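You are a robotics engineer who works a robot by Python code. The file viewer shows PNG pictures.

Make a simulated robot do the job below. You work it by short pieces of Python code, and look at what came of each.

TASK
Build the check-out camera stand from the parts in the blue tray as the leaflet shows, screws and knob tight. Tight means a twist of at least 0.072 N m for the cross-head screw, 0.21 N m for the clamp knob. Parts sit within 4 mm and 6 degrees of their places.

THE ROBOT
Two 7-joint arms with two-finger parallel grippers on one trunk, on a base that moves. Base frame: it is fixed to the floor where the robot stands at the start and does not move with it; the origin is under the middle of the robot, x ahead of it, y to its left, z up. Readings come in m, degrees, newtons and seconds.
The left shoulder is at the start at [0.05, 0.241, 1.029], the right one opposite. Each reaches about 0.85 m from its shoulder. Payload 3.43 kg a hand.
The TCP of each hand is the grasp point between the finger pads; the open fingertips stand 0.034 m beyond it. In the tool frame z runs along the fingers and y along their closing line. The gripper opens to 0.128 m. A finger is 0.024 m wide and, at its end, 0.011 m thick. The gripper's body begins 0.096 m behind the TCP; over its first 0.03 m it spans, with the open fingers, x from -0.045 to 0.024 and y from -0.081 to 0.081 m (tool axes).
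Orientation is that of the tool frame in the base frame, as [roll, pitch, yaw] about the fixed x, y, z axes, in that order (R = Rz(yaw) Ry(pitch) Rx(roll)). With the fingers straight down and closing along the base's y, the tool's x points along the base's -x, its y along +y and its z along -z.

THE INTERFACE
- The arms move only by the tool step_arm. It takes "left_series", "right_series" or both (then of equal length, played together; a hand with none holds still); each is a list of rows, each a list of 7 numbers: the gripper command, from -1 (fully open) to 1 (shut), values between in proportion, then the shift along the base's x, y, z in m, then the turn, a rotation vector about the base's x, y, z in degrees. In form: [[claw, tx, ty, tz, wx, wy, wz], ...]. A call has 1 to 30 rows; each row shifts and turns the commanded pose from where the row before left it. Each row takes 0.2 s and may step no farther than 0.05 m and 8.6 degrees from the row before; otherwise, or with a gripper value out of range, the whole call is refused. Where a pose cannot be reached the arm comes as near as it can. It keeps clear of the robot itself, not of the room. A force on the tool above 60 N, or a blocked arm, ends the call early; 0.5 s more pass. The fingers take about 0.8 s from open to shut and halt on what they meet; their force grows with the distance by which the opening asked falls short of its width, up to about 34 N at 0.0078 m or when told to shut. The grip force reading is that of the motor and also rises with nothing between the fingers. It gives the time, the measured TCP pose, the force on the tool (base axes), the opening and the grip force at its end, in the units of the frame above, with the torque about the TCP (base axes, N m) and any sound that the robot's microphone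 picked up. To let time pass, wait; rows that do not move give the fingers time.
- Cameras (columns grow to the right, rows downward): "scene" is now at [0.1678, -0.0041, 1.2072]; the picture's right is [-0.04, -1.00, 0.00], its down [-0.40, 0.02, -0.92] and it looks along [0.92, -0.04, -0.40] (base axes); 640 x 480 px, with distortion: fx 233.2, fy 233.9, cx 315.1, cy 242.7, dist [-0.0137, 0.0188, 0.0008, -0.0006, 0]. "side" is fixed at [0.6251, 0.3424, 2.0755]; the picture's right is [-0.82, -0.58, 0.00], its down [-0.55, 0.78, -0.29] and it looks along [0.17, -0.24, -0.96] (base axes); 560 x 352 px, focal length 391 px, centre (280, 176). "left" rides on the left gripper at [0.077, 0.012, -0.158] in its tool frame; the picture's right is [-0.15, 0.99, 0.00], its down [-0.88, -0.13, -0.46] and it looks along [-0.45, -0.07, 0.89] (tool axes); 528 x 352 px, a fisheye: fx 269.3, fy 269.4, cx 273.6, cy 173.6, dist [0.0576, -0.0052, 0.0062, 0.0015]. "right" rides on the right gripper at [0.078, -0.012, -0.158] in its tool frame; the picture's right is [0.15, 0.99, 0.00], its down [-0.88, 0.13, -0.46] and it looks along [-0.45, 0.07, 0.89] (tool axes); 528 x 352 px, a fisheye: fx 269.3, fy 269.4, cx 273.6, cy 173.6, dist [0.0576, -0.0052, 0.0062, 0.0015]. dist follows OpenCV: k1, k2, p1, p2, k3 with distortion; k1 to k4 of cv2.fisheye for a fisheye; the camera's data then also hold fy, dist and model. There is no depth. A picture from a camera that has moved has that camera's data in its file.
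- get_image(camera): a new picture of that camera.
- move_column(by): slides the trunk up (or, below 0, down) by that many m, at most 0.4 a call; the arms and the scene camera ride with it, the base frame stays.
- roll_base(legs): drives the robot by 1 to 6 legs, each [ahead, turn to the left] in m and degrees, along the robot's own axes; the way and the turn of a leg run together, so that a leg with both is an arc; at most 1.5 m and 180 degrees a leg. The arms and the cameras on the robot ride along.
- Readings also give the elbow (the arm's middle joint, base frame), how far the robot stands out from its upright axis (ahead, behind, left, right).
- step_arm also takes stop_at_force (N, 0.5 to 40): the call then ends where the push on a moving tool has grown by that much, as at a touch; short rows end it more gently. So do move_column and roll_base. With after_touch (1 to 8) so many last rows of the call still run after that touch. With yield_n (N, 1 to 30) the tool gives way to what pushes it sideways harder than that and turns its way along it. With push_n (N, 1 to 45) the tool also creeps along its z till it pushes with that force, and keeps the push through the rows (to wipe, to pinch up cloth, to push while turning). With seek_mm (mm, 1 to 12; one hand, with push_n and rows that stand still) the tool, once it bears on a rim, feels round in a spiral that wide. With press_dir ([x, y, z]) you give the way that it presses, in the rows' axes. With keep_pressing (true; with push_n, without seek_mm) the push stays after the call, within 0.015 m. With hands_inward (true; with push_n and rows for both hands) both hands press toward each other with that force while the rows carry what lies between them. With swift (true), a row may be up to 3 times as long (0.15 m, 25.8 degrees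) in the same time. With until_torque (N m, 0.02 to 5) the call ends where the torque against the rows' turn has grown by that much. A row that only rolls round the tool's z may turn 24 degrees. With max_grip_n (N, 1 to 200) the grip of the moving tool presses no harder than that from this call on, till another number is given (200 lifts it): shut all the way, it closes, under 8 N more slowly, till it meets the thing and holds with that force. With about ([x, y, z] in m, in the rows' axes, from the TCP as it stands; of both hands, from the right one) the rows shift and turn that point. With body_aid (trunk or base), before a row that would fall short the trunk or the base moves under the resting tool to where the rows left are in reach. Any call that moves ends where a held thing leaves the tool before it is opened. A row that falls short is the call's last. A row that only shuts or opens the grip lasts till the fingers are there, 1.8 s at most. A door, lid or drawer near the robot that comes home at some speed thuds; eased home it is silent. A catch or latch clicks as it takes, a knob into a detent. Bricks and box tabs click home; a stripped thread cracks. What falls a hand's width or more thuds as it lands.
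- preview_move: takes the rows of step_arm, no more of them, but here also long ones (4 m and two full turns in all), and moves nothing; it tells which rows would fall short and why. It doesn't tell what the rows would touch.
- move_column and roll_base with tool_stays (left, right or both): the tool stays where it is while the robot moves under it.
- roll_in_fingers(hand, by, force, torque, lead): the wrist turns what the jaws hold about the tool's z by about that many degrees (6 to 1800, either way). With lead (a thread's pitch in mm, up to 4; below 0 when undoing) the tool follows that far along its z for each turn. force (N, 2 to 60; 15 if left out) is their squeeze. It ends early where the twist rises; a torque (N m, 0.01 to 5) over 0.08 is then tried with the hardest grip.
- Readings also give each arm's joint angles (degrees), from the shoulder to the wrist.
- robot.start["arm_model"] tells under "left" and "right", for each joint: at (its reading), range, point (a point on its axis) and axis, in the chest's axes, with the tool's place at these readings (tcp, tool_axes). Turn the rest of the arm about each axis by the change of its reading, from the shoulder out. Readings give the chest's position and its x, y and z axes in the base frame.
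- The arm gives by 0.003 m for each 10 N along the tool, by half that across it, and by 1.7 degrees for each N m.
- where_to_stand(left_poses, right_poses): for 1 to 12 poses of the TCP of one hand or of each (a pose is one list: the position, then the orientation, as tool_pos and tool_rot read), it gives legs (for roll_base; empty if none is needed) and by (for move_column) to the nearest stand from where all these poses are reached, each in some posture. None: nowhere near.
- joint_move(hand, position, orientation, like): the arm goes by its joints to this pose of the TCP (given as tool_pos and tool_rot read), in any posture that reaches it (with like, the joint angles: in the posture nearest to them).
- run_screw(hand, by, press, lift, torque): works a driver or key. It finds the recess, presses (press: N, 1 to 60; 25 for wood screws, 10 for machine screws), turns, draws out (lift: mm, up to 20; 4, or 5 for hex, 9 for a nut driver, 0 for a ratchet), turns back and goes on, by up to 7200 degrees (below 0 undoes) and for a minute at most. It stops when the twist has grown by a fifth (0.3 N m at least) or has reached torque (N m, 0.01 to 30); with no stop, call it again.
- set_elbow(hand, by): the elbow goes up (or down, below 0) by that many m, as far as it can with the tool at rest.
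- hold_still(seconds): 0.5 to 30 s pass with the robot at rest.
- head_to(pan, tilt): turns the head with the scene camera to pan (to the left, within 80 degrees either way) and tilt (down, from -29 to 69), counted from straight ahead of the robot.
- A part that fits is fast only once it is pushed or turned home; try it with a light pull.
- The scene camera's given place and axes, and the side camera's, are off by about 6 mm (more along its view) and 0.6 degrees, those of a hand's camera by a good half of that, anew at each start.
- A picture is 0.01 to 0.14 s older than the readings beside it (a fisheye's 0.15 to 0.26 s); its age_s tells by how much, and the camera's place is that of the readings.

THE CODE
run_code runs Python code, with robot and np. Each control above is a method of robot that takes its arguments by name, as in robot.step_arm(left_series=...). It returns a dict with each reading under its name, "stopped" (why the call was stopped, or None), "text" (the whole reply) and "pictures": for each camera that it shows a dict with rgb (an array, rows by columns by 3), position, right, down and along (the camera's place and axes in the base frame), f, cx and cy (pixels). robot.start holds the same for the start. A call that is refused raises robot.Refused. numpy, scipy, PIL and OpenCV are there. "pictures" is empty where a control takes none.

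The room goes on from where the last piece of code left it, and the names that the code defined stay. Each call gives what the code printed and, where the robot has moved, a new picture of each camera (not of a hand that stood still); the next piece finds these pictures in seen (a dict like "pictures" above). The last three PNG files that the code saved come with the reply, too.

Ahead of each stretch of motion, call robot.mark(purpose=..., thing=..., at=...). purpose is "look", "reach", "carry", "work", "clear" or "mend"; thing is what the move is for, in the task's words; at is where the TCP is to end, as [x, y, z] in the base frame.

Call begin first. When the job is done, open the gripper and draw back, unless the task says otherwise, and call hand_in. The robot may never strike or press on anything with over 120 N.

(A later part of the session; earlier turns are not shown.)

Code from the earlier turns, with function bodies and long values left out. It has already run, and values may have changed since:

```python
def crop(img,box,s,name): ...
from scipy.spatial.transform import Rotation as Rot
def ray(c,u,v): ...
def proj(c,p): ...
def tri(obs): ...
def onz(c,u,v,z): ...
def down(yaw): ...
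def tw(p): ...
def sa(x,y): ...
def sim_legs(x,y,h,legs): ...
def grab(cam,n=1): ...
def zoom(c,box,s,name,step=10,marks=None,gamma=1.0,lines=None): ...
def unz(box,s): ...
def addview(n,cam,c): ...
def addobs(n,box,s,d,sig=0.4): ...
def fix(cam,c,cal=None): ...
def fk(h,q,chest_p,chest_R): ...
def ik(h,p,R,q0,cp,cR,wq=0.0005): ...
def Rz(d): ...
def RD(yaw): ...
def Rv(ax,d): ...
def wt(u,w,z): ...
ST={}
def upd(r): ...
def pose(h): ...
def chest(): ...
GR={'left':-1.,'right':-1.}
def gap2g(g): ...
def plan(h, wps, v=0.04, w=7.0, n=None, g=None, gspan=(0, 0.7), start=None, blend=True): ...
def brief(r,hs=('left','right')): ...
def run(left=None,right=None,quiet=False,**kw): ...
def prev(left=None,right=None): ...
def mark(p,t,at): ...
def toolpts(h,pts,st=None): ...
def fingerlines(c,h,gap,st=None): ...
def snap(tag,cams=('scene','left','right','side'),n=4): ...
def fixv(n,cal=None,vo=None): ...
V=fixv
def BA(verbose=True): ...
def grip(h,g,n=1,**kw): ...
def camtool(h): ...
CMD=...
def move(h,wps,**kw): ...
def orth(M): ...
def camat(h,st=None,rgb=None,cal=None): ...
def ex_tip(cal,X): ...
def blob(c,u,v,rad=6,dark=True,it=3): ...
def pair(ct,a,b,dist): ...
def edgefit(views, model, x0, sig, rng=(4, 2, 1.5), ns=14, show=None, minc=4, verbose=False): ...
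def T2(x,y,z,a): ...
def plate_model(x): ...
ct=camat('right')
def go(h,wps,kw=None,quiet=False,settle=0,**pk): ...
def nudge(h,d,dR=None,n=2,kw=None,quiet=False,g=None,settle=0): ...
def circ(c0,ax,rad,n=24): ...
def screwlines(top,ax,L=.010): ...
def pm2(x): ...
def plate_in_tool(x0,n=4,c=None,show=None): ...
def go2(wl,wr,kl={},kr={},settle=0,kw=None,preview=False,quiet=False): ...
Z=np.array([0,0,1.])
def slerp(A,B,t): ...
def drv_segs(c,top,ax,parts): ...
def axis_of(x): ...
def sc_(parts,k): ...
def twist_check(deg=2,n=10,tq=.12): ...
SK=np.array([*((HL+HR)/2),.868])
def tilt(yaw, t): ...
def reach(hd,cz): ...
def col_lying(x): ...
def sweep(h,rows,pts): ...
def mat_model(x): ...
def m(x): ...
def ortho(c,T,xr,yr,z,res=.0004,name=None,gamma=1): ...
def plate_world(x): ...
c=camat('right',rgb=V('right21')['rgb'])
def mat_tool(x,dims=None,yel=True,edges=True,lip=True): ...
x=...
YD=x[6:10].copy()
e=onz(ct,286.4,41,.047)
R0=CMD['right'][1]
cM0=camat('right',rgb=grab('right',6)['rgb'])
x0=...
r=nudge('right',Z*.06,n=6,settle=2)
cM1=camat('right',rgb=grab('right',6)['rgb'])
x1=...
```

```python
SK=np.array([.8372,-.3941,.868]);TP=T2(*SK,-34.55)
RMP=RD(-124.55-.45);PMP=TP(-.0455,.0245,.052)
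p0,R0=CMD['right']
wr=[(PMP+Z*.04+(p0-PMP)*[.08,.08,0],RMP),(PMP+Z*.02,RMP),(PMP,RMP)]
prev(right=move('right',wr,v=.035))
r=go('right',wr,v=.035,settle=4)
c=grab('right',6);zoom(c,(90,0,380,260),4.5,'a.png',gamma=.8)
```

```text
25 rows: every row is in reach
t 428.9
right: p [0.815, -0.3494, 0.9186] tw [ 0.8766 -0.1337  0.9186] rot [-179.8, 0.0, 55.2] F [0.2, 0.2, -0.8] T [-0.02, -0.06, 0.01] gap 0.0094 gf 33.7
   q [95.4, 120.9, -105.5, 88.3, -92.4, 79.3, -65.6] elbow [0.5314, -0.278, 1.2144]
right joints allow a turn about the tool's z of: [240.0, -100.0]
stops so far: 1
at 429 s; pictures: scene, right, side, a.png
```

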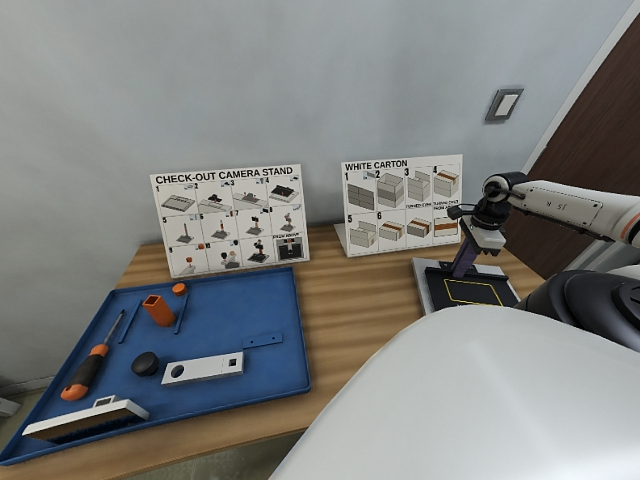

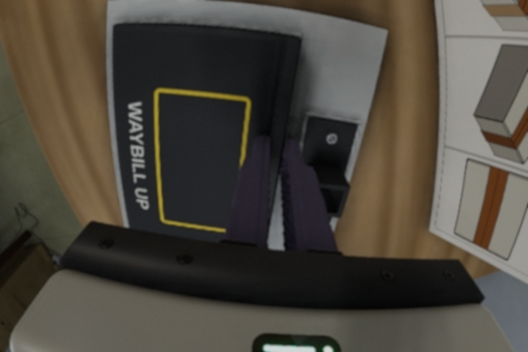

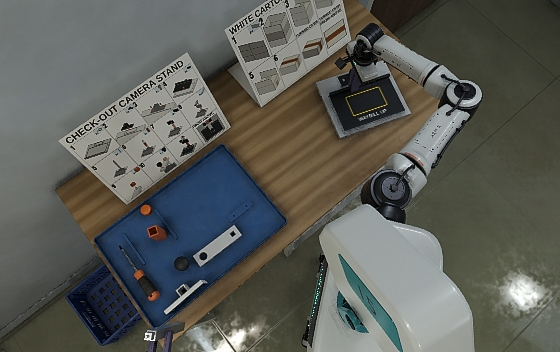

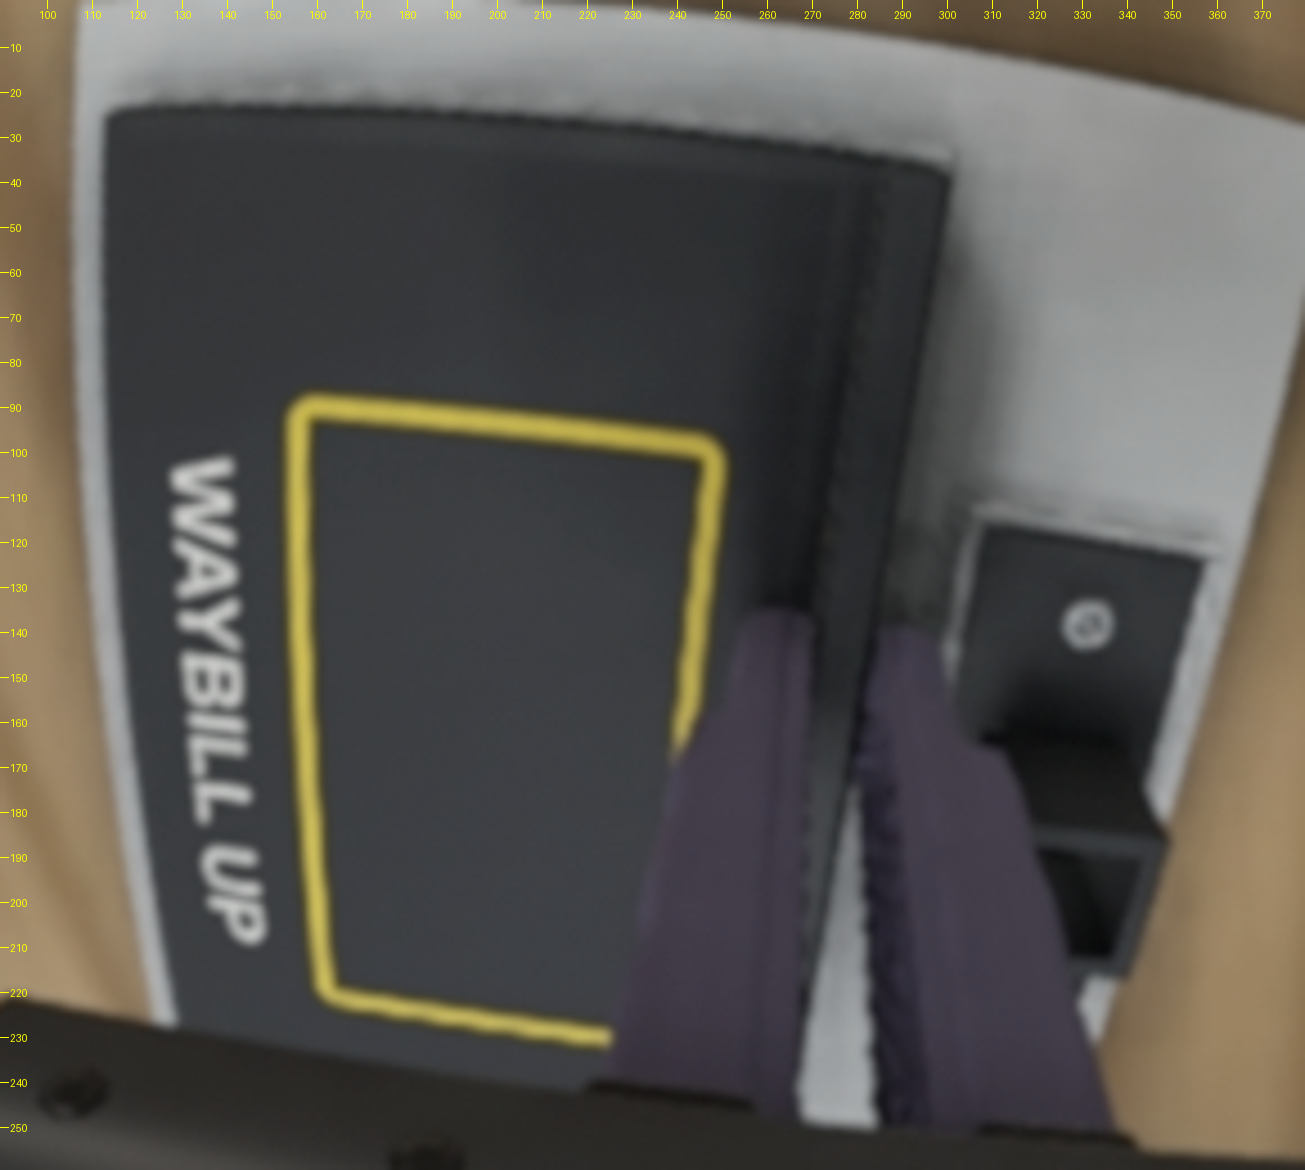

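```python
def plate_side(x):   # tool frame, camera on the plate's left: plate a (back) = tool y, b (left) = tool x
    R=Rz(x[3]);o=np.array(x[:3]);T=lambda a,b,h=0:o+R@np.array([b,a,-h])
    return [(T(-.04,.13),T(.028,.13)),(T(.028,.13),T(.028,.02)),(T(-.192,.125),T(-.192,-.06))]
def matfit(c):
    cc=camat('right',rgb=c['rgb'])
    def mm(x):
        R=Rz(x[3]);o=np.array([x[0],x[1],.0365]);T=lambda a,b,h=0:o+R@np.array([b,a,-h])
        return [(T(-x[2],.105),T(-x[2],-.06)),(T(-.135,.11),T(-.02,.11)),(T(0,.105,.013),T(0,.07,.013))]
    return cc,edgefit([cc],mm,[-.0245,.0055,.14,-.4],[.003,.003,.003,1],rng=(3,2,1.5),verbose=True)
cc,xm=matfit(c);print('mat',xm)
xp=edgefit([cc],plate_side,[-.0245,.0455,.051,-.4],[.004,.004,.003,1],rng=(5,2,1.5),verbose=True);print('plate',xp)
R=Rz(xp[3]);T=lambda a,b,h=0:xp[:3]+R@np.array([b,a,-h])
print('screw',proj(ct,T(0,.038,.0075)),blob(c,331,138,8,dark=False))
print('pocket centre',T(-.1102,0),'mat centre',np.array([xm[0],xm[1],0])+Rz(xm[3])@[0,-xm[2]/2,0])
```

```text
n 42 med px 0.09507028264869227
mat [-0.024   0.0053  0.1376 -0.1657]
n 41 med px 0.07946894547056764
plate [-0.0234  0.0465  0.0577 -0.1684]
screw [333.0145 134.9505] [331.1735 138.2723]
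pocket centre [-0.0237 -0.0637  0.0577] mat centre [-0.0242 -0.0635  0.    ]
at 429 s; pictures: none, as the robot has not moved
```

```python
xp=edgefit([cc],plate_side,[-.0245,.0455,.0506,-.2],[.004,.004,.0001,1],rng=(2,1.5),verbose=True,show={0:((90,0,400,260),4.5,'a.png',.8)});print('plate',xp)
R=Rz(xp[3]);T=lambda a,b,h=0:xp[:3]+R@np.array([b,a,-h])
print('screw',proj(ct,T(0,.038,.0075)),onz(ct,331.17,138.27,.0431))
for uv in[(106.5,60),(112,150),(121,215),(379,85),(387.5,29)]: print(uv,onz(ct,*uv,.0506))
```

```text
n 42 med px 0.08110768833507127
plate [-0.0242  0.0441  0.0517 -0.2166]
screw [331.4671 137.923 ] [0.0138 0.0435 0.0431]
(106.5, 60) [ 0.0558 -0.1468  0.0506]
(112, 150) [-0.025  -0.1469  0.0506]
(121, 215) [-0.0991 -0.1479  0.0506]
(379, 85) [0.062  0.0743 0.0506]
(387.5, 29) [0.1062 0.0708 0.0506]
at 429 s; pictures: a.png
```

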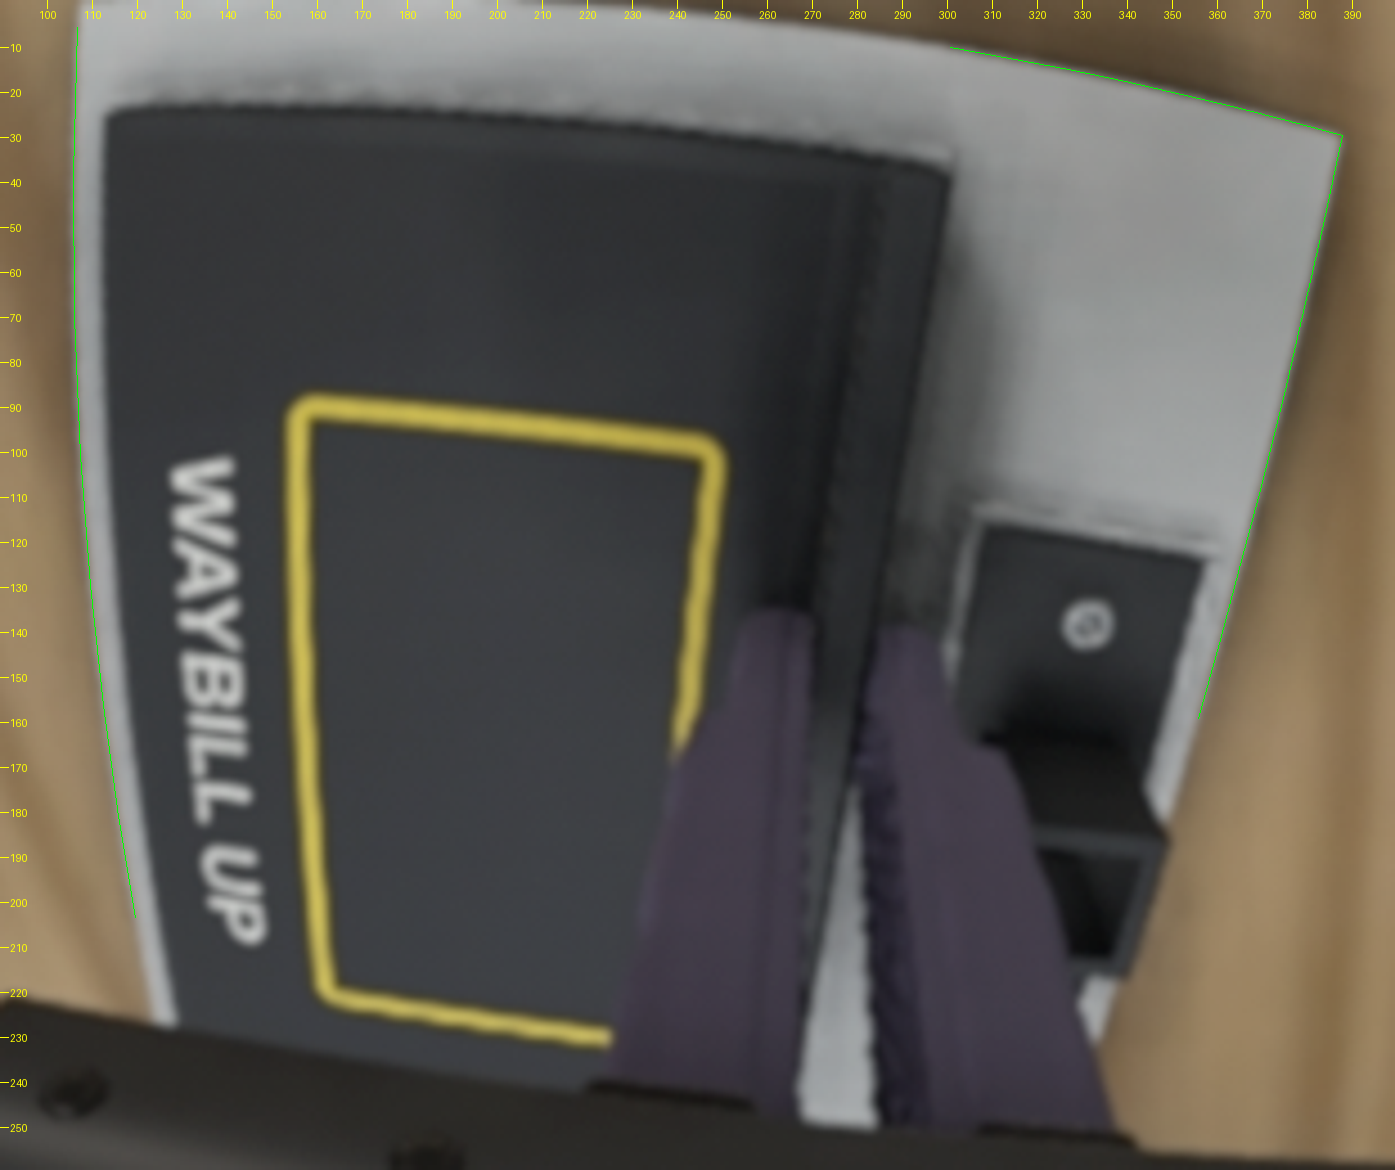

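```python
R0=CMD['right'][1]
r=nudge('right',R0@np.array([-.0009,-.002,.0065]),n=2,settle=3,quiet=True);print(r['right_tool_pos'],r['right_tool_rot'],r['right_wrist_force'])
def mat_off(z):
    c=grab('right',6);cc=camat('right',rgb=c['rgb'])
    xp=edgefit([cc],plate_side,[-.0235,.046,z,-.2],[.004,.004,.001,1],rng=(2.5,1.5))
    R=Rz(xp[3]);T=lambda a,b,h=0:xp[:3]+R@np.array([b,a,-h]);print(xp,'offset',T(-.1102,-.0004)-[-.0238,-.0639,.0395],proj(ct,T(0,.038,.0075)),blob(c,*proj(ct,T(0,.038,.0075)),8,dark=False))
    return c
c=mat_off(.045);zoom(c,(90,0,400,260),4.5,'a.png',gamma=.8)
```

```text
[0.8134, -0.3511, 0.9142] [-179.7, 0.0, 55.2] [-0.7, 0.0, -1.8]
[-0.0223  0.0463  0.0457 -0.1959] offset [0.0007 0.     0.0062] [336.27   138.7597] [336.3891 139.3247]
at 430 s; pictures: scene, right, side, a.png
```

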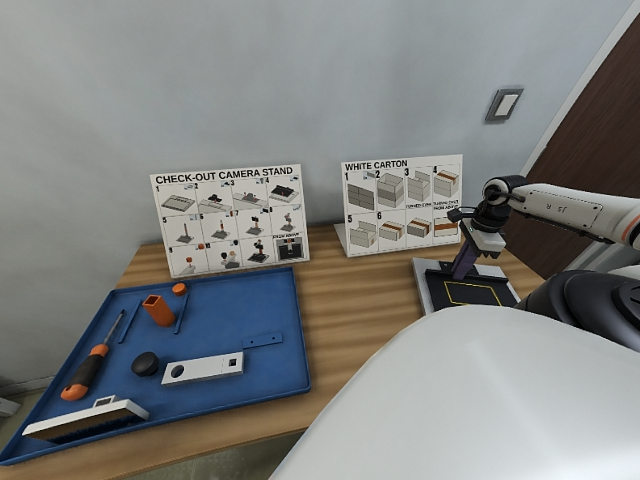

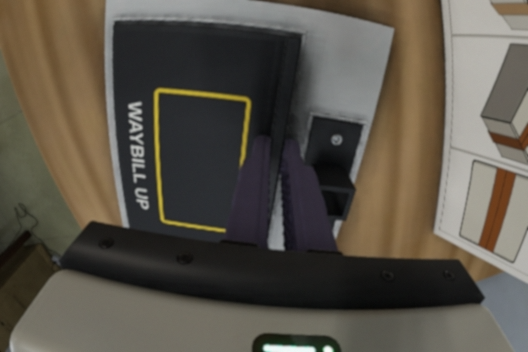

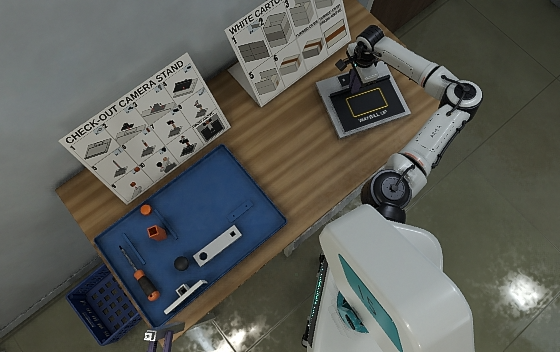

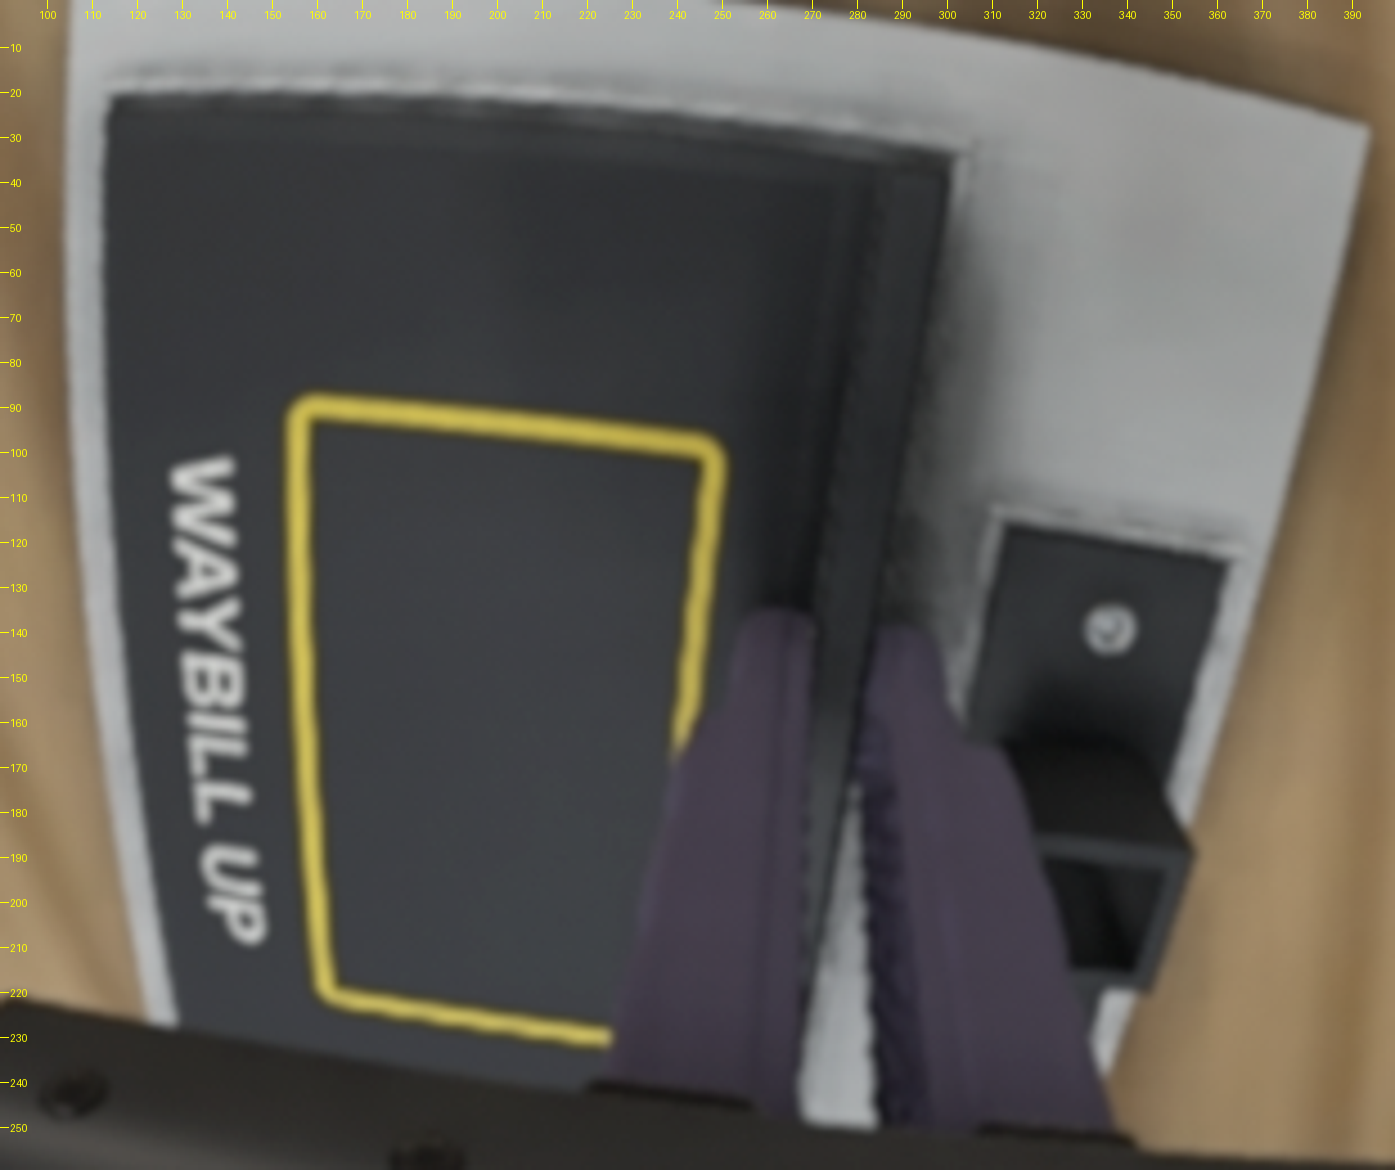

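```python
cc=camat('right',rgb=c['rgb'])
Tt=lambda x,y,z:np.array([x,y,z])
for nm,cx,z in(('tray',cM0,.0365),('air',cM1,.0365),('now',cc,.0365),('now rim level',cc,.043)):
    im,xs,ys=ortho(cx,Tt,(.080,.096),(-.10,-.03),z,res=.0005)
    print(nm,[(round(a*1000,1),int(b)) for a,b in zip(xs,im.mean(1))])
```

```text
tray [(np.float64(96.0), 69), (np.float64(95.5), 70), (np.float64(95.0), 70), (np.float64(94.5), 70), (np.float64(94.0), 70), (np.float64(93.5), 70), (np.float64(93.0), 70), (np.float64(92.5), 70), (np.float64(92.0), 71), (np.float64(91.5), 71), (np.float64(91.0), 71), (np.float64(90.5), 71), (np.float64(90.0), 71), (np.float64(89.5), 71), (np.float64(89.0), 70), (np.float64(88.5), 69), (np.float64(88.0), 68), (np.float64(87.5), 66), (np.float64(87.0), 63), (np.float64(86.5), 62), (np.float64(86.0), 60), (np.float64(85.5), 57), (np.float64(85.0), 53), (np.float64(84.5), 48), (np.float64(84.0), 45), (np.float64(83.5), 44), (np.float64(83.0), 45), (np.float64(82.5), 46), (np.float64(82.0), 46), (np.float64(81.5), 46), (np.float64(81.0), 45), (np.float64(80.5), 45)]
air [(np.float64(96.0), 58), (np.float64(95.5), 59), (np.float64(95.0), 59), (np.float64(94.5), 60), (np.float64(94.0), 60), (np.float64(93.5), 61), (np.float64(93.0), 61), (np.float64(92.5), 61), (np.float64(92.0), 62), (np.float64(91.5), 62), (np.float64(91.0), 62), (np.float64(90.5), 62), (np.float64(90.0), 62), (np.float64(89.5), 62), (np.float64(89.0), 63), (np.float64(88.5), 63), (np.float64(88.0), 64), (np.float64(87.5), 64), (np.float64(87.0), 64), (np.float64(86.5), 64), (np.float64(86.0), 64), (np.float64(85.5), 62), (np.float64(85.0), 59), (np.float64(84.5), 55), (np.float64(84.0), 51), (np.float64(83.5), 50), (np.float64(83.0), 50), (np.float64(82.5), 50), (np.float64(82.0), 50), (np.float64(81.5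), 50), (np.float64(81.0), 50), (np.float64(80.5), 49)]
now [(np.float64(96.0), 156), (np.float64(95.5), 155), (np.float64(95.0), 153), (np.float64(94.5), 151), (np.float64(94.0), 149), (np.float64(93.5), 146), (np.float64(93.0), 142), (np.float64(92.5), 138), (np.float64(92.0), 134), (np.float64(91.5), 132), (np.float64(91.0), 131), (np.float64(90.5), 132), (np.float64(90.0), 137), (np.float64(89.5), 142), (np.float64(89.0), 141), (np.float64(88.5), 130), (np.float64(88.0), 109), (np.float64(87.5), 85), (np.float64(87.0), 65), (np.float64(86.5), 55), (np.float64(86.0), 52), (np.float64(85.5), 51), (np.float64(85.0), 48), (np.float64(84.5), 44), (np.float64(84.0), 41), (np.float64(83.5), 40), (np.float64(83.0), 41), (np.float64(82.5), 42), (np.float64(82.0), 42), (np.float64(81.5), 42), (np.float64(81.0), 41), (np.float64(80.5), 41)]
now rim level [(np.float64(96.0), 154), (np.float64(95.5), 153), (np.float64(95.0), 151), (np.float64(94.5), 148), (np.float64(94.0), 145), (np.float64(93.5), 141), (np.float64(93.0), 137), (np.float64(92.5), 134), (np.float64(92.0), 131), (np.float64(91.5), 130), (np.float64(91.0), 132), (np.float64(90.5), 136), (np.float64(90.0), 141), (np.float64(89.5), 142), (np.float64(89.0), 134), (np.float64(88.5), 116), (np.float64(88.0), 92), (np.float64(87.5), 71), (np.float64(87.0), 57), (np.float64(86.5), 52), (np.float64(86.0), 51), (np.float64(85.5), 50), (np.float64(85.0), 46), (np.float64(84.5), 42), (np.float64(84.0), 40), (np.float64(83.5), 40), (np.float64(83.0), 41), (np.float64(82.5), 42), (np.float64(82.0), 42), (np.float64(81.5), 42), (np.float64(81.0), 41), (np.float64(80.5), 41)]
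at 430 s; pictures: none, as the robot has not moved
```

```python
for nm,cx,z in(('tray',cM0,.0365),('air',cM1,.0365),('now',cc,.043)):
    im,xs,ys=ortho(cx,Tt,(.07,.082),(-.001,.016),z if nm=='now' else .024,res=.0005)
    print(nm,'back',[(float(round(a*1000,1)),int(b)) for a,b in zip(ys,im.mean(0))])
for nm,cx,z in(('tray',cM0,.0365),('air',cM1,.0365),('now',cc,.0365)):
    for xr in((.04,.075),(-.06,-.02)):
        im,xs,ys=ortho(cx,Tt,xr,(-.139,-.128),z,res=.0005)
        print(nm,'front',xr,[(float(round(a*1000,1)),int(b)) for a,b in zip(ys,im.mean(0))])
```

```text
tray back [(16.0, 61), (15.5, 60), (15.0, 60), (14.5, 59), (14.0, 58), (13.5, 57), (13.0, 56), (12.5, 55), (12.0, 54), (11.5, 54), (11.0, 52), (10.5, 51), (10.0, 49), (9.5, 46), (9.0, 42), (8.5, 40), (8.0, 38), (7.5, 36), (7.0, 34), (6.5, 33), (6.0, 32), (5.5, 31), (5.0, 30), (4.5, 28), (4.0, 27), (3.5, 29), (3.0, 33), (2.5, 35), (2.0, 35), (1.5, 35), (1.0, 35), (0.5, 35), (-0.0, 35), (-0.5, 35)]
air back [(16.0, 68), (15.5, 68), (15.0, 69), (14.5, 69), (14.0, 69), (13.5, 69), (13.0, 69), (12.5, 69), (12.0, 69), (11.5, 69), (11.0, 68), (10.5, 68), (10.0, 68), (9.5, 68), (9.0, 67), (8.5, 67), (8.0, 67), (7.5, 66), (7.0, 66), (6.5, 65), (6.0, 63), (5.5, 58), (5.0, 48), (4.5, 37), (4.0, 31), (3.5, 31), (3.0, 35), (2.5, 37), (2.0, 37), (1.5, 37), (1.0, 37), (0.5, 37), (-0.0, 37), (-0.5, 37)]
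now back [(16.0, 107), (15.5, 106), (15.0, 104), (14.5, 102), (14.0, 100), (13.5, 98), (13.0, 96), (12.5, 93), (12.0, 91), (11.5, 87), (11.0, 83), (10.5, 79), (10.0, 74), (9.5, 71), (9.0, 70), (8.5, 69), (8.0, 66), (7.5, 59), (7.0, 48), (6.5, 36), (6.0, 28), (5.5, 26), (5.0, 28), (4.5, 30), (4.0, 32), (3.5, 32), (3.0, 32), (2.5, 31), (2.0, 31), (1.5, 32), (1.0, 32), (0.5, 32), (-0.0, 33), (-0.5, 33)]
tray front (0.04, 0.075) [(-128.0, 38), (-128.5, 38), (-129.0, 38), (-129.5, 38), (-130.0, 38), (-130.5, 38), (-131.0, 39), (-131.5, 40), (-132.0, 44), (-132.5, 49), (-133.0, 56), (-133.5, 62), (-134.0, 68), (-134.5, 71), (-135.0, 72), (-135.5, 73), (-136.0, 74), (-136.5, 75), (-137.0, 76), (-137.5, 77), (-138.0, 77), (-138.5, 78), (-139.0, 78)]
tray front (-0.06, -0.02) [(-128.0, 35), (-128.5, 36), (-129.0, 36), (-129.5, 37), (-130.0, 38), (-130.5, 39), (-131.0, 39), (-131.5, 41), (-132.0, 42), (-132.5, 45), (-133.0, 47), (-133.5, 50), (-134.0, 52), (-134.5, 53), (-135.0, 53), (-135.5, 52), (-136.0, 51), (-136.5, 49), (-137.0, 47), (-137.5, 46), (-138.0, 46), (-138.5, 47), (-139.0, 50)]
air front (0.04, 0.075) [(-128.0, 40), (-128.5, 40), (-129.0, 40), (-129.5, 41), (-130.0, 41), (-130.5, 41), (-131.0, 41), (-131.5, 41), (-132.0, 39), (-132.5, 36), (-133.0, 31), (-133.5, 26), (-134.0, 21), (-134.5, 19), (-135.0, 19), (-135.5, 23), (-136.0, 27), (-136.5, 32), (-137.0, 34), (-137.5, 37), (-138.0, 39), (-138.5, 40), (-139.0, 41)]
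air front (-0.06, -0.02) [(-128.0, 38), (-128.5, 38), (-129.0, 39), (-129.5, 40), (-130.0, 40), (-130.5, 42), (-131.0, 43), (-131.5, 46), (-132.0, 51), (-132.5, 56), (-133.0, 61), (-133.5, 65), (-134.0, 68), (-134.5, 70), (-135.0, 71), (-135.5, 71), (-136.0, 71), (-136.5, 71), (-137.0, 71), (-137.5, 71), (-138.0, 71), (-138.5, 71), (-139.0, 71)]
now front (0.04, 0.075) [(-128.0, 38), (-128.5, 38), (-129.0, 38), (-129.5, 38), (-130.0, 38), (-130.5, 38), (-131.0, 44), (-131.5, 53), (-132.0, 73), (-132.5, 93), (-133.0, 115), (-133.5, 129), (-134.0, 139), (-134.5, 141), (-135.0, 143), (-135.5, 144), (-136.0, 145), (-136.5, 147), (-137.0, 150), (-137.5, 151), (-138.0, 151), (-138.5, 147), (-139.0, 139)]
now front (-0.06, -0.02) [(-128.0, 43), (-128.5, 43), (-129.0, 44), (-129.5, 44), (-130.0, 45), (-130.5, 48), (-131.0, 56), (-131.5, 71), (-132.0, 91), (-132.5, 111), (-133.0, 130), (-133.5, 143), (-134.0, 152), (-134.5, 156), (-135.0, 158), (-135.5, 158), (-136.0, 159), (-136.5, 160), (-137.0, 160), (-137.5, 159), (-138.0, 156), (-138.5, 150), (-139.0, 141)]
at 430 s; pictures: none, as the robot has not moved
```

```python
R0=CMD['right'][1];g=1.
d=R0@np.array([.0014,0,0])
rows=[[g,d[0],d[1],-.001,0,0,0]]+[[g,0,0,-.0015,0,0,0]]*6
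r=run(right=[[float(v) for v in q] for q in rows],stop_at_force=5)
p0=CMD['right'][0]+d;p0[2]=r['right_tool_pos'][2];CMD['right']=(p0,R0)
c=mat_off(.04);zoom(c,(90,0,400,260),4.5,'a.png',gamma=.8)
```

```text
t 431.4
right: p [0.8138, -0.349, 0.9127] tw [ 0.8754 -0.1336  0.9127] rot [-179.8, 0.3, 55.1] F [-0.2, -0.5, -0.9] T [-0.01, -0.12, 0.04] gap 0.0094 gf 34.0
   q [94.9, 120.8, -106.6, 88.5, -92.4, 77.9, -65.3] elbow [0.5305, -0.2809, 1.2161]
right joints allow a turn about the tool's z of: [240.0, -100.0]
stops so far: 1
stopped in row 4 (right hand): the force on the tool changed by as much as was asked; the commanded pose now lies on the row's line, as far along as the tool got
[-0.0232  0.0444  0.0414 -0.1832] offset [-0.0002 -0.0019  0.0019] [334.8386 141.3471] [335.5997 139.9458]
at 431 s; pictures: scene, side, a.png
```

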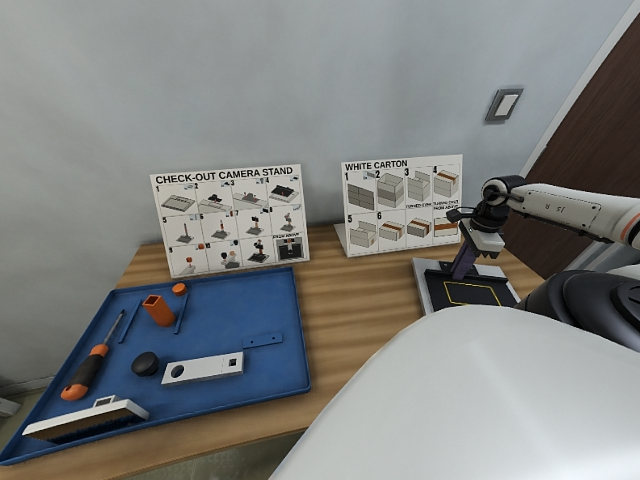

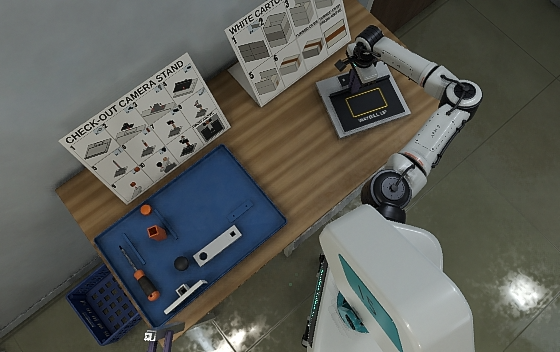

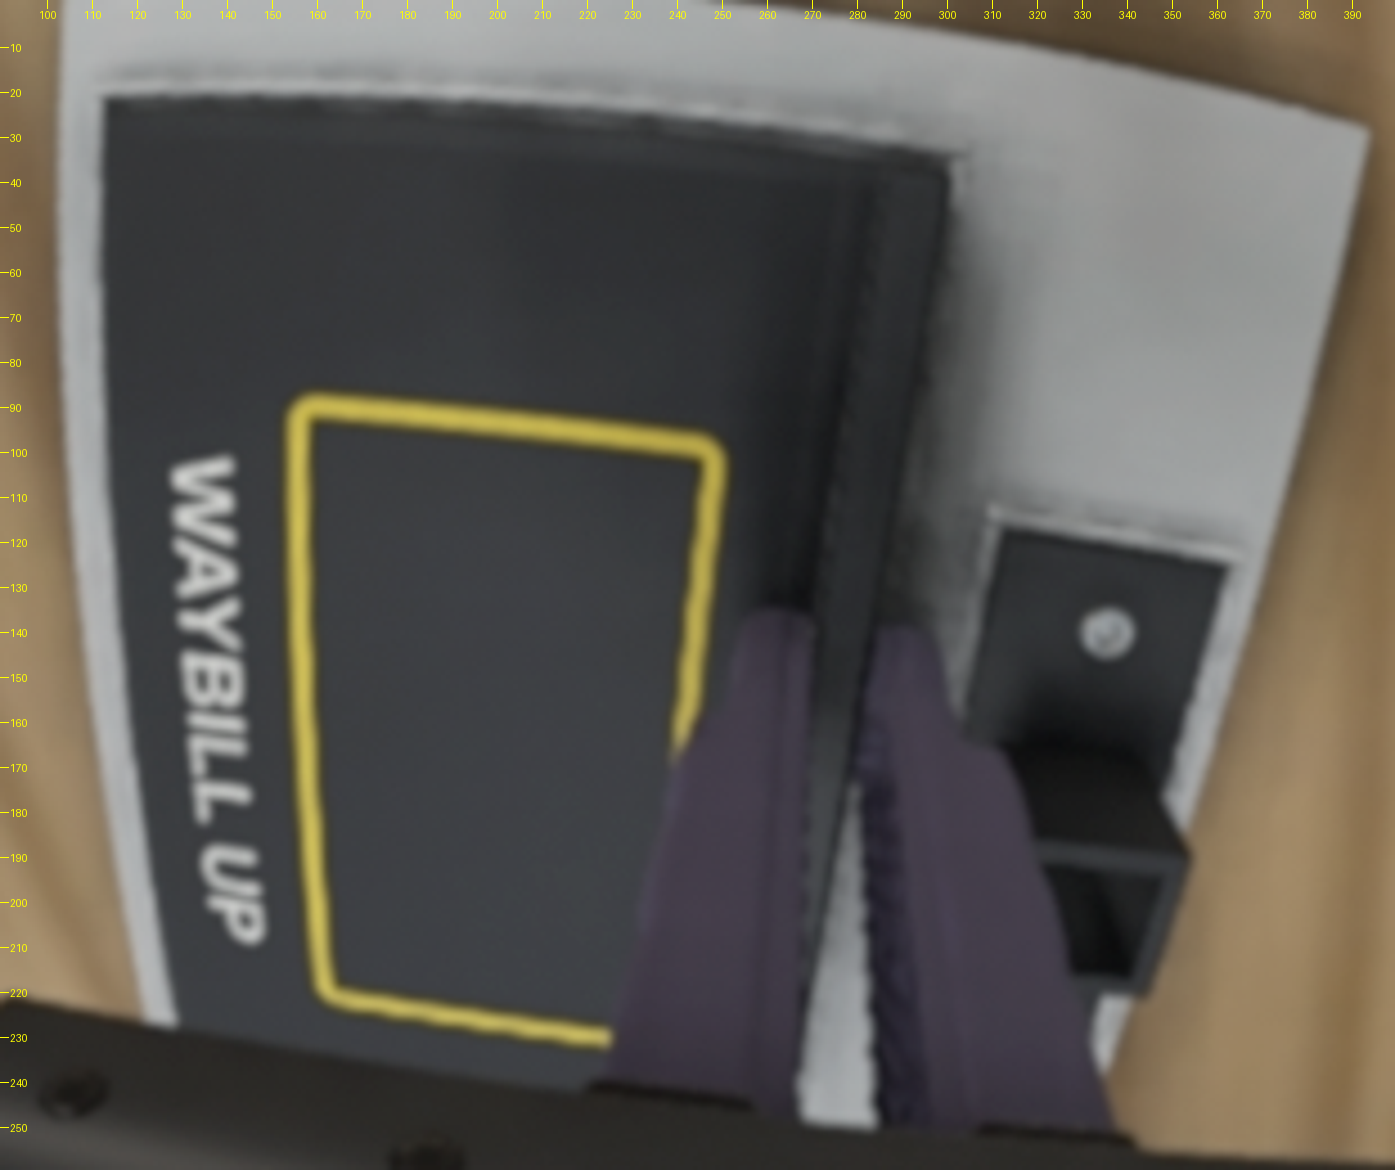

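```python
print(ST.keys())
print(CMD, GR)
c=grab('right',3)
from PIL import Image
Image.fromarray(np.clip(c['rgb'],0,255).astype(np.uint8)).resize((1584,1056),Image.LANCZOS).save('/tmp/a.png')
c2=grab('scene',3)
Image.fromarray(np.clip(c2['rgb'],0,255).astype(np.uint8)).resize((1280,960),Image.LANCZOS).save('/tmp/b.png')
c3=grab('side',3)
Image.fromarray(np.clip(c3['rgb'],0,255).astype(np.uint8)).resize((1680,1056),Image.LANCZOS).save('/tmp/c.png')
```

```text
fixv (n, cal=None, vo=None)
dict_keys(['stopped', 'text', 't', 'left_tool_pos', 'left_tool_rot', 'left_wrist_force', 'left_wrist_torque', 'left_finger_gap', 'left_grasp_force', 'left_joint angles', 'left_elbow', 'right_tool_pos', 'right_tool_rot', 'right_wrist_force', 'right_wrist_torque', 'right_finger_gap', 'right_grasp_force', 'right_joint angles', 'right_elbow', 'trunk travel left (down, up)', 'robot x, y, heading', 'stands out', 'chest position', 'chest axes', 'head pan, tilt', 'stops so far', 'stopped in leg 2', "left joints allow a turn about the tool's z of", "right joints allow a turn about the tool's z of", 'left_mean force', 'right_mean force', 'stopped in row 18 (right hand)', 'stopped in row 5 (right hand)', 'stopped in row 6 (right hand)', 'a touch in row 8; it went on from row 10', 'stopped in row 7 (right hand)', 'stopped in row 9 (right hand)', 'fingers rolled', 'strokes', 'stopped in row 12 (right hand)', 'turned', 'stopped in row 10 (right hand)', 'stopped in row 6 (left hand)', 'stopped in row 4 (right hand)'])
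{'right': (array([ 0.8123, -0.3466,  0.9127]), array([[ 0.5736,  0.8192,  0.    ],
       [ 0.8192, -0.5736,  0.    ],
       [ 0.    ,  0.    , -1.    ]])), 'left': (array([0.7733, 0.575 , 1.1803]), array([[ 0.0041, -0.8625,  0.506 ],
       [-0.0077, -0.506 , -0.8625],
       [ 1.    , -0.0003, -0.0087]]))} {'left': 1.0, 'right': 1.0}
at 431 s; pictures: a.png, b.png, c.png
```

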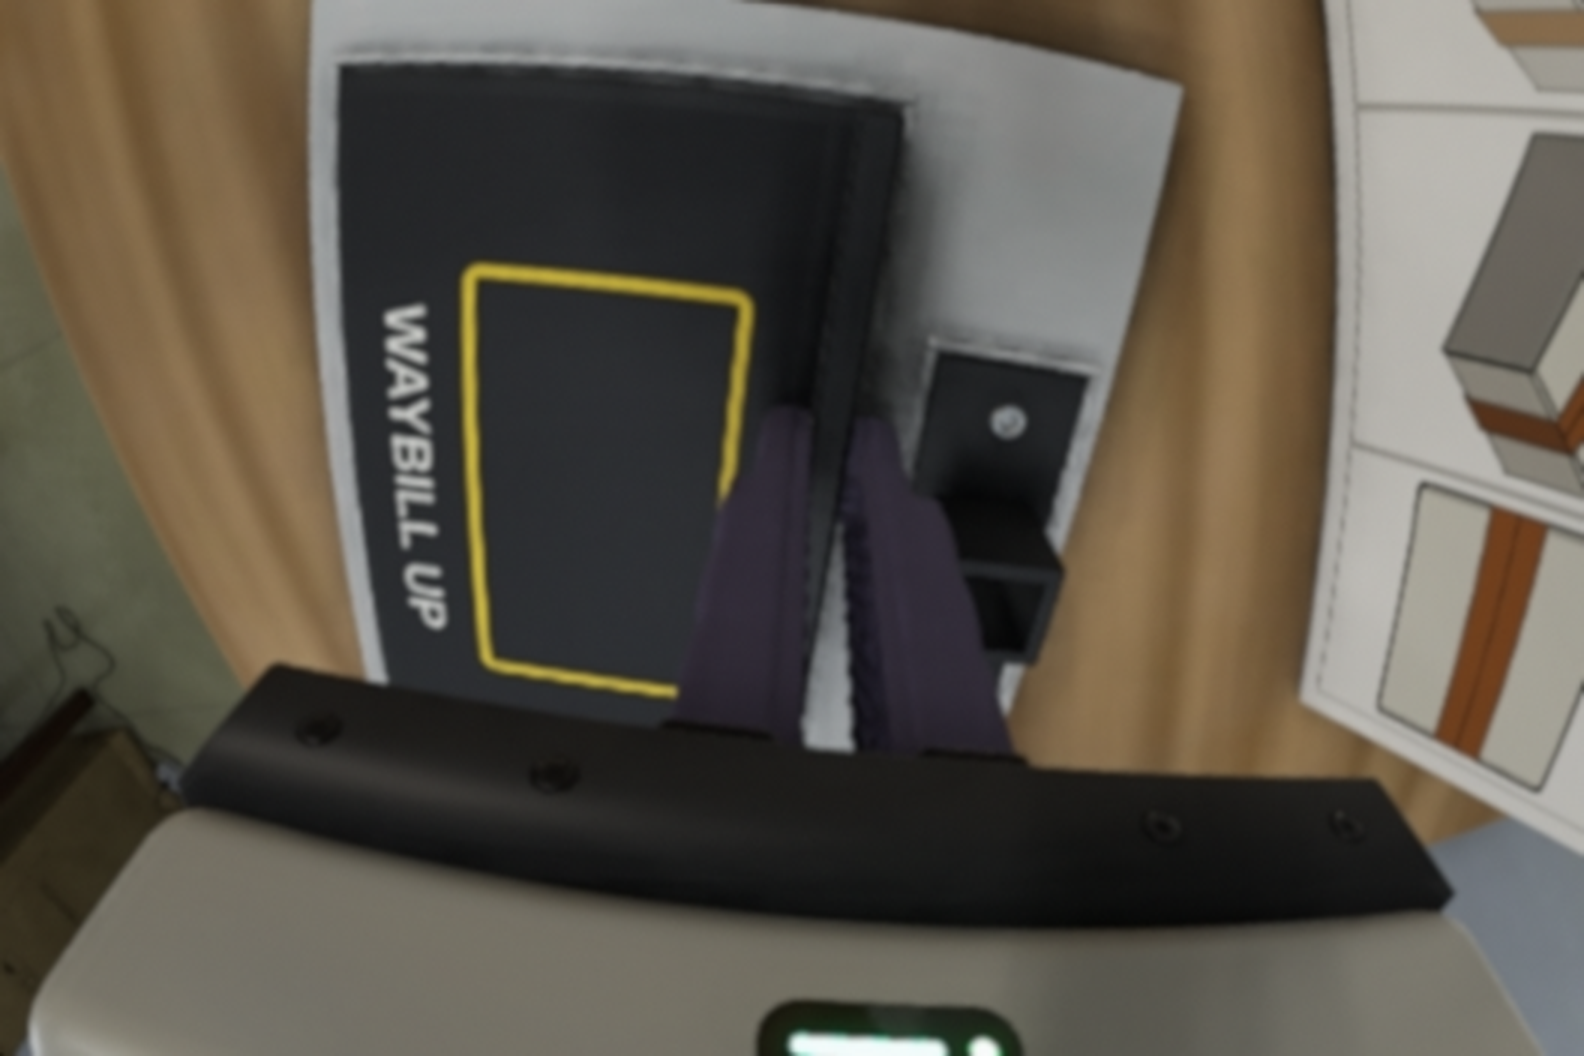

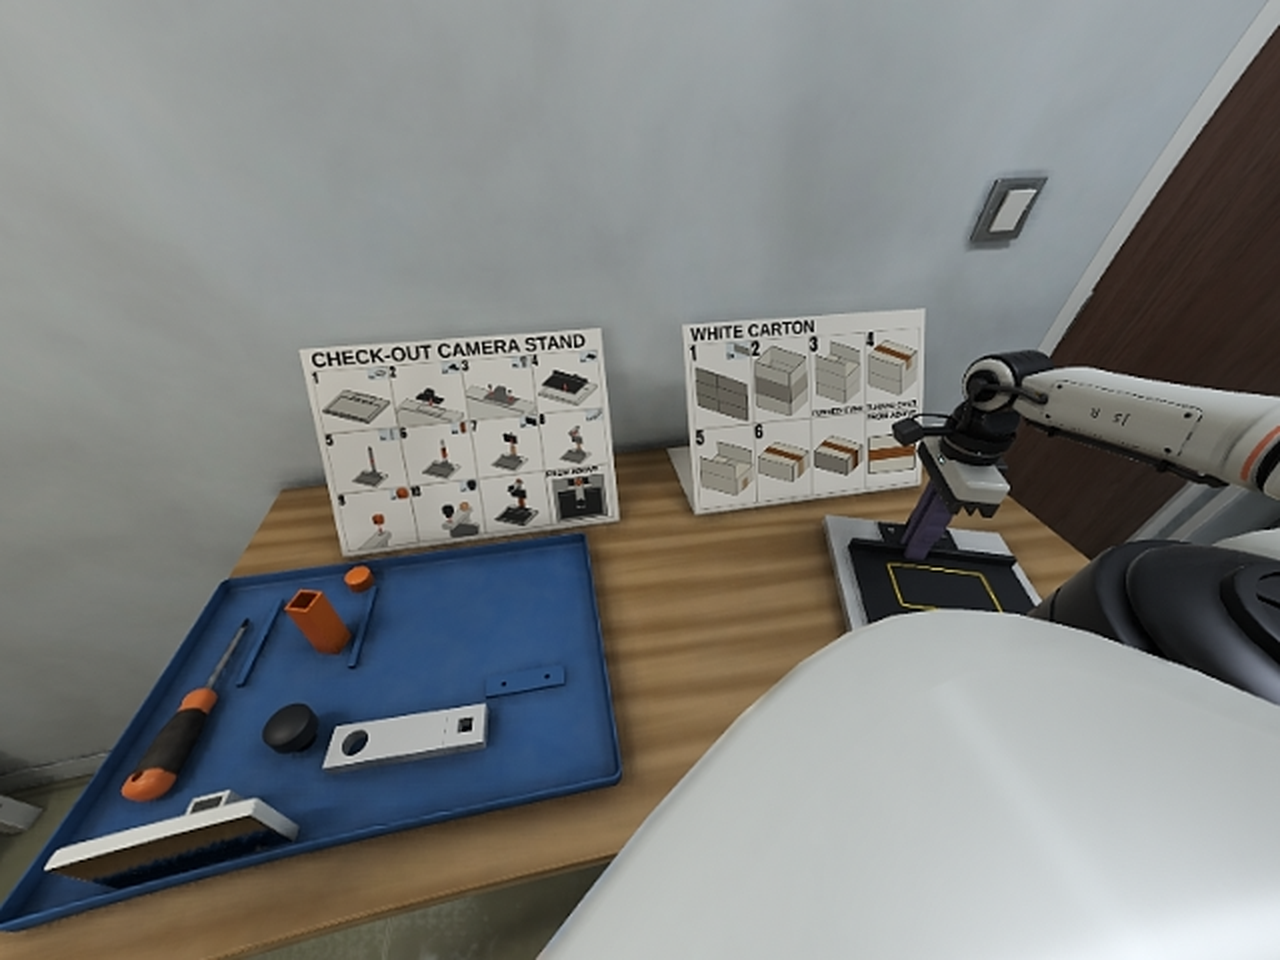

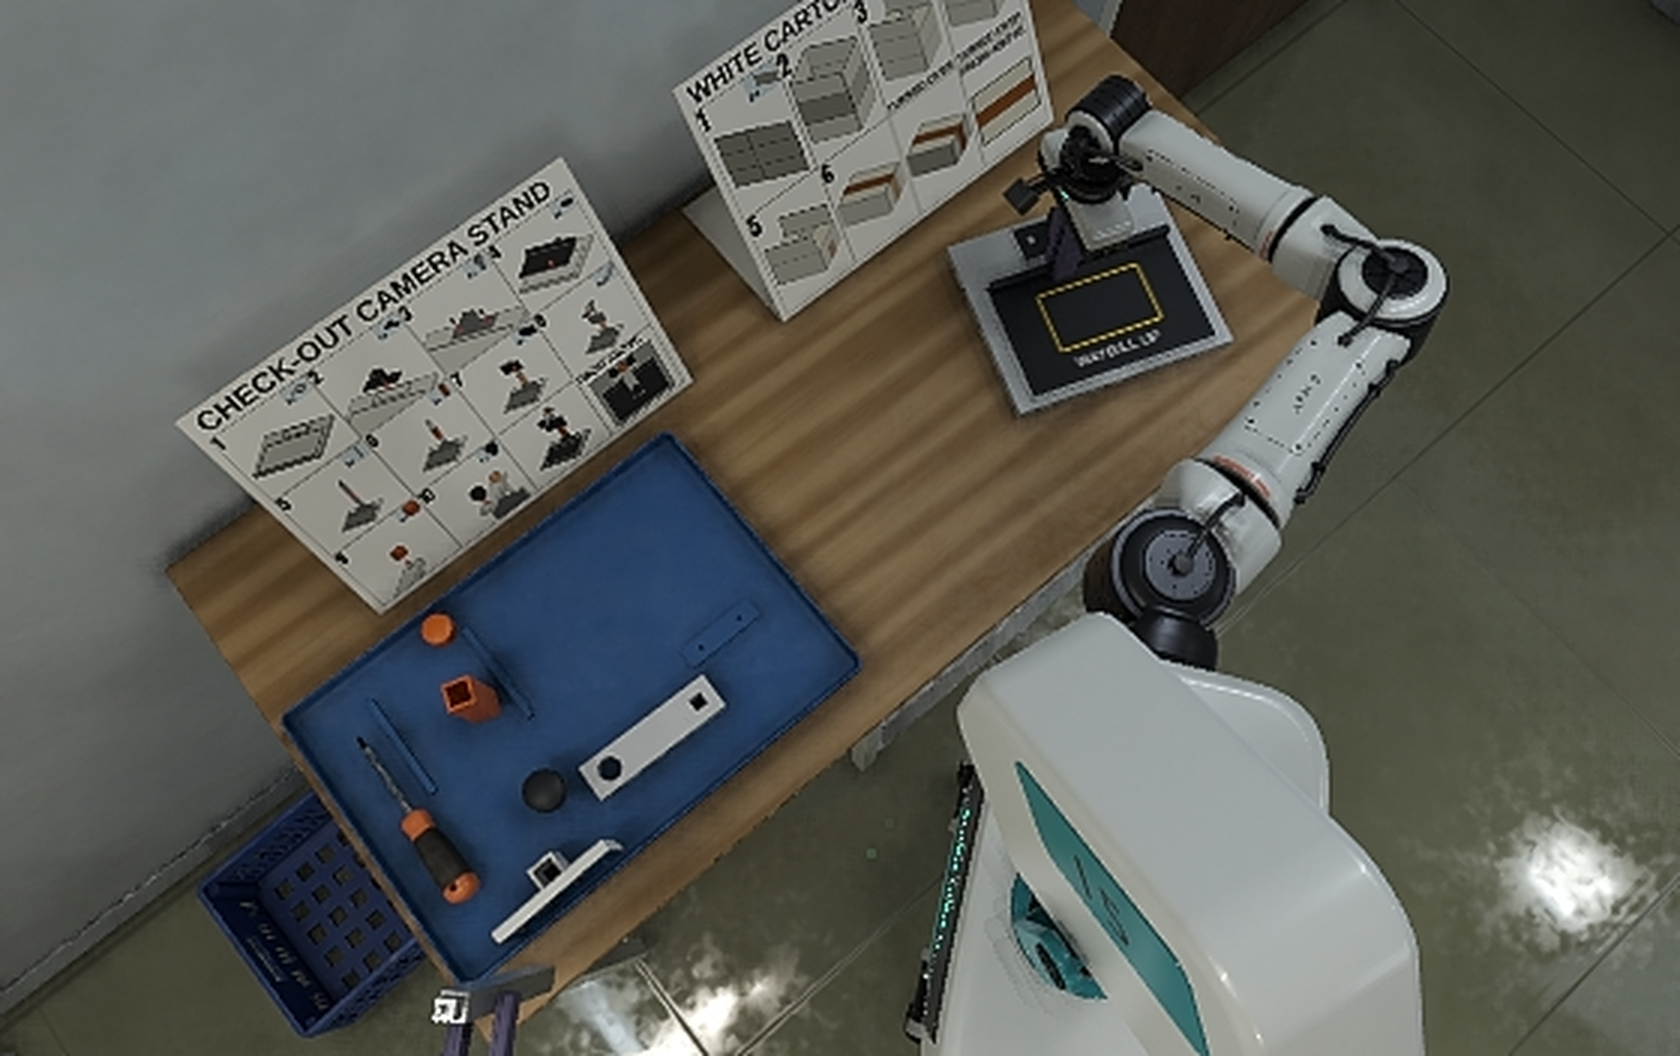

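```python
c=grab('right',8)
zoom(c,(95,5,320,130),7,'/tmp/a.png',gamma=0.7)
zoom(c,(95,100,380,260),5,'/tmp/b.png',gamma=0.6)
c3=grab('side',8)
zoom(c3,(305,55,425,150),12,'/tmp/c.png',gamma=0.7)
```

```text
at 431 s; pictures: a.png, b.png, c.png
```

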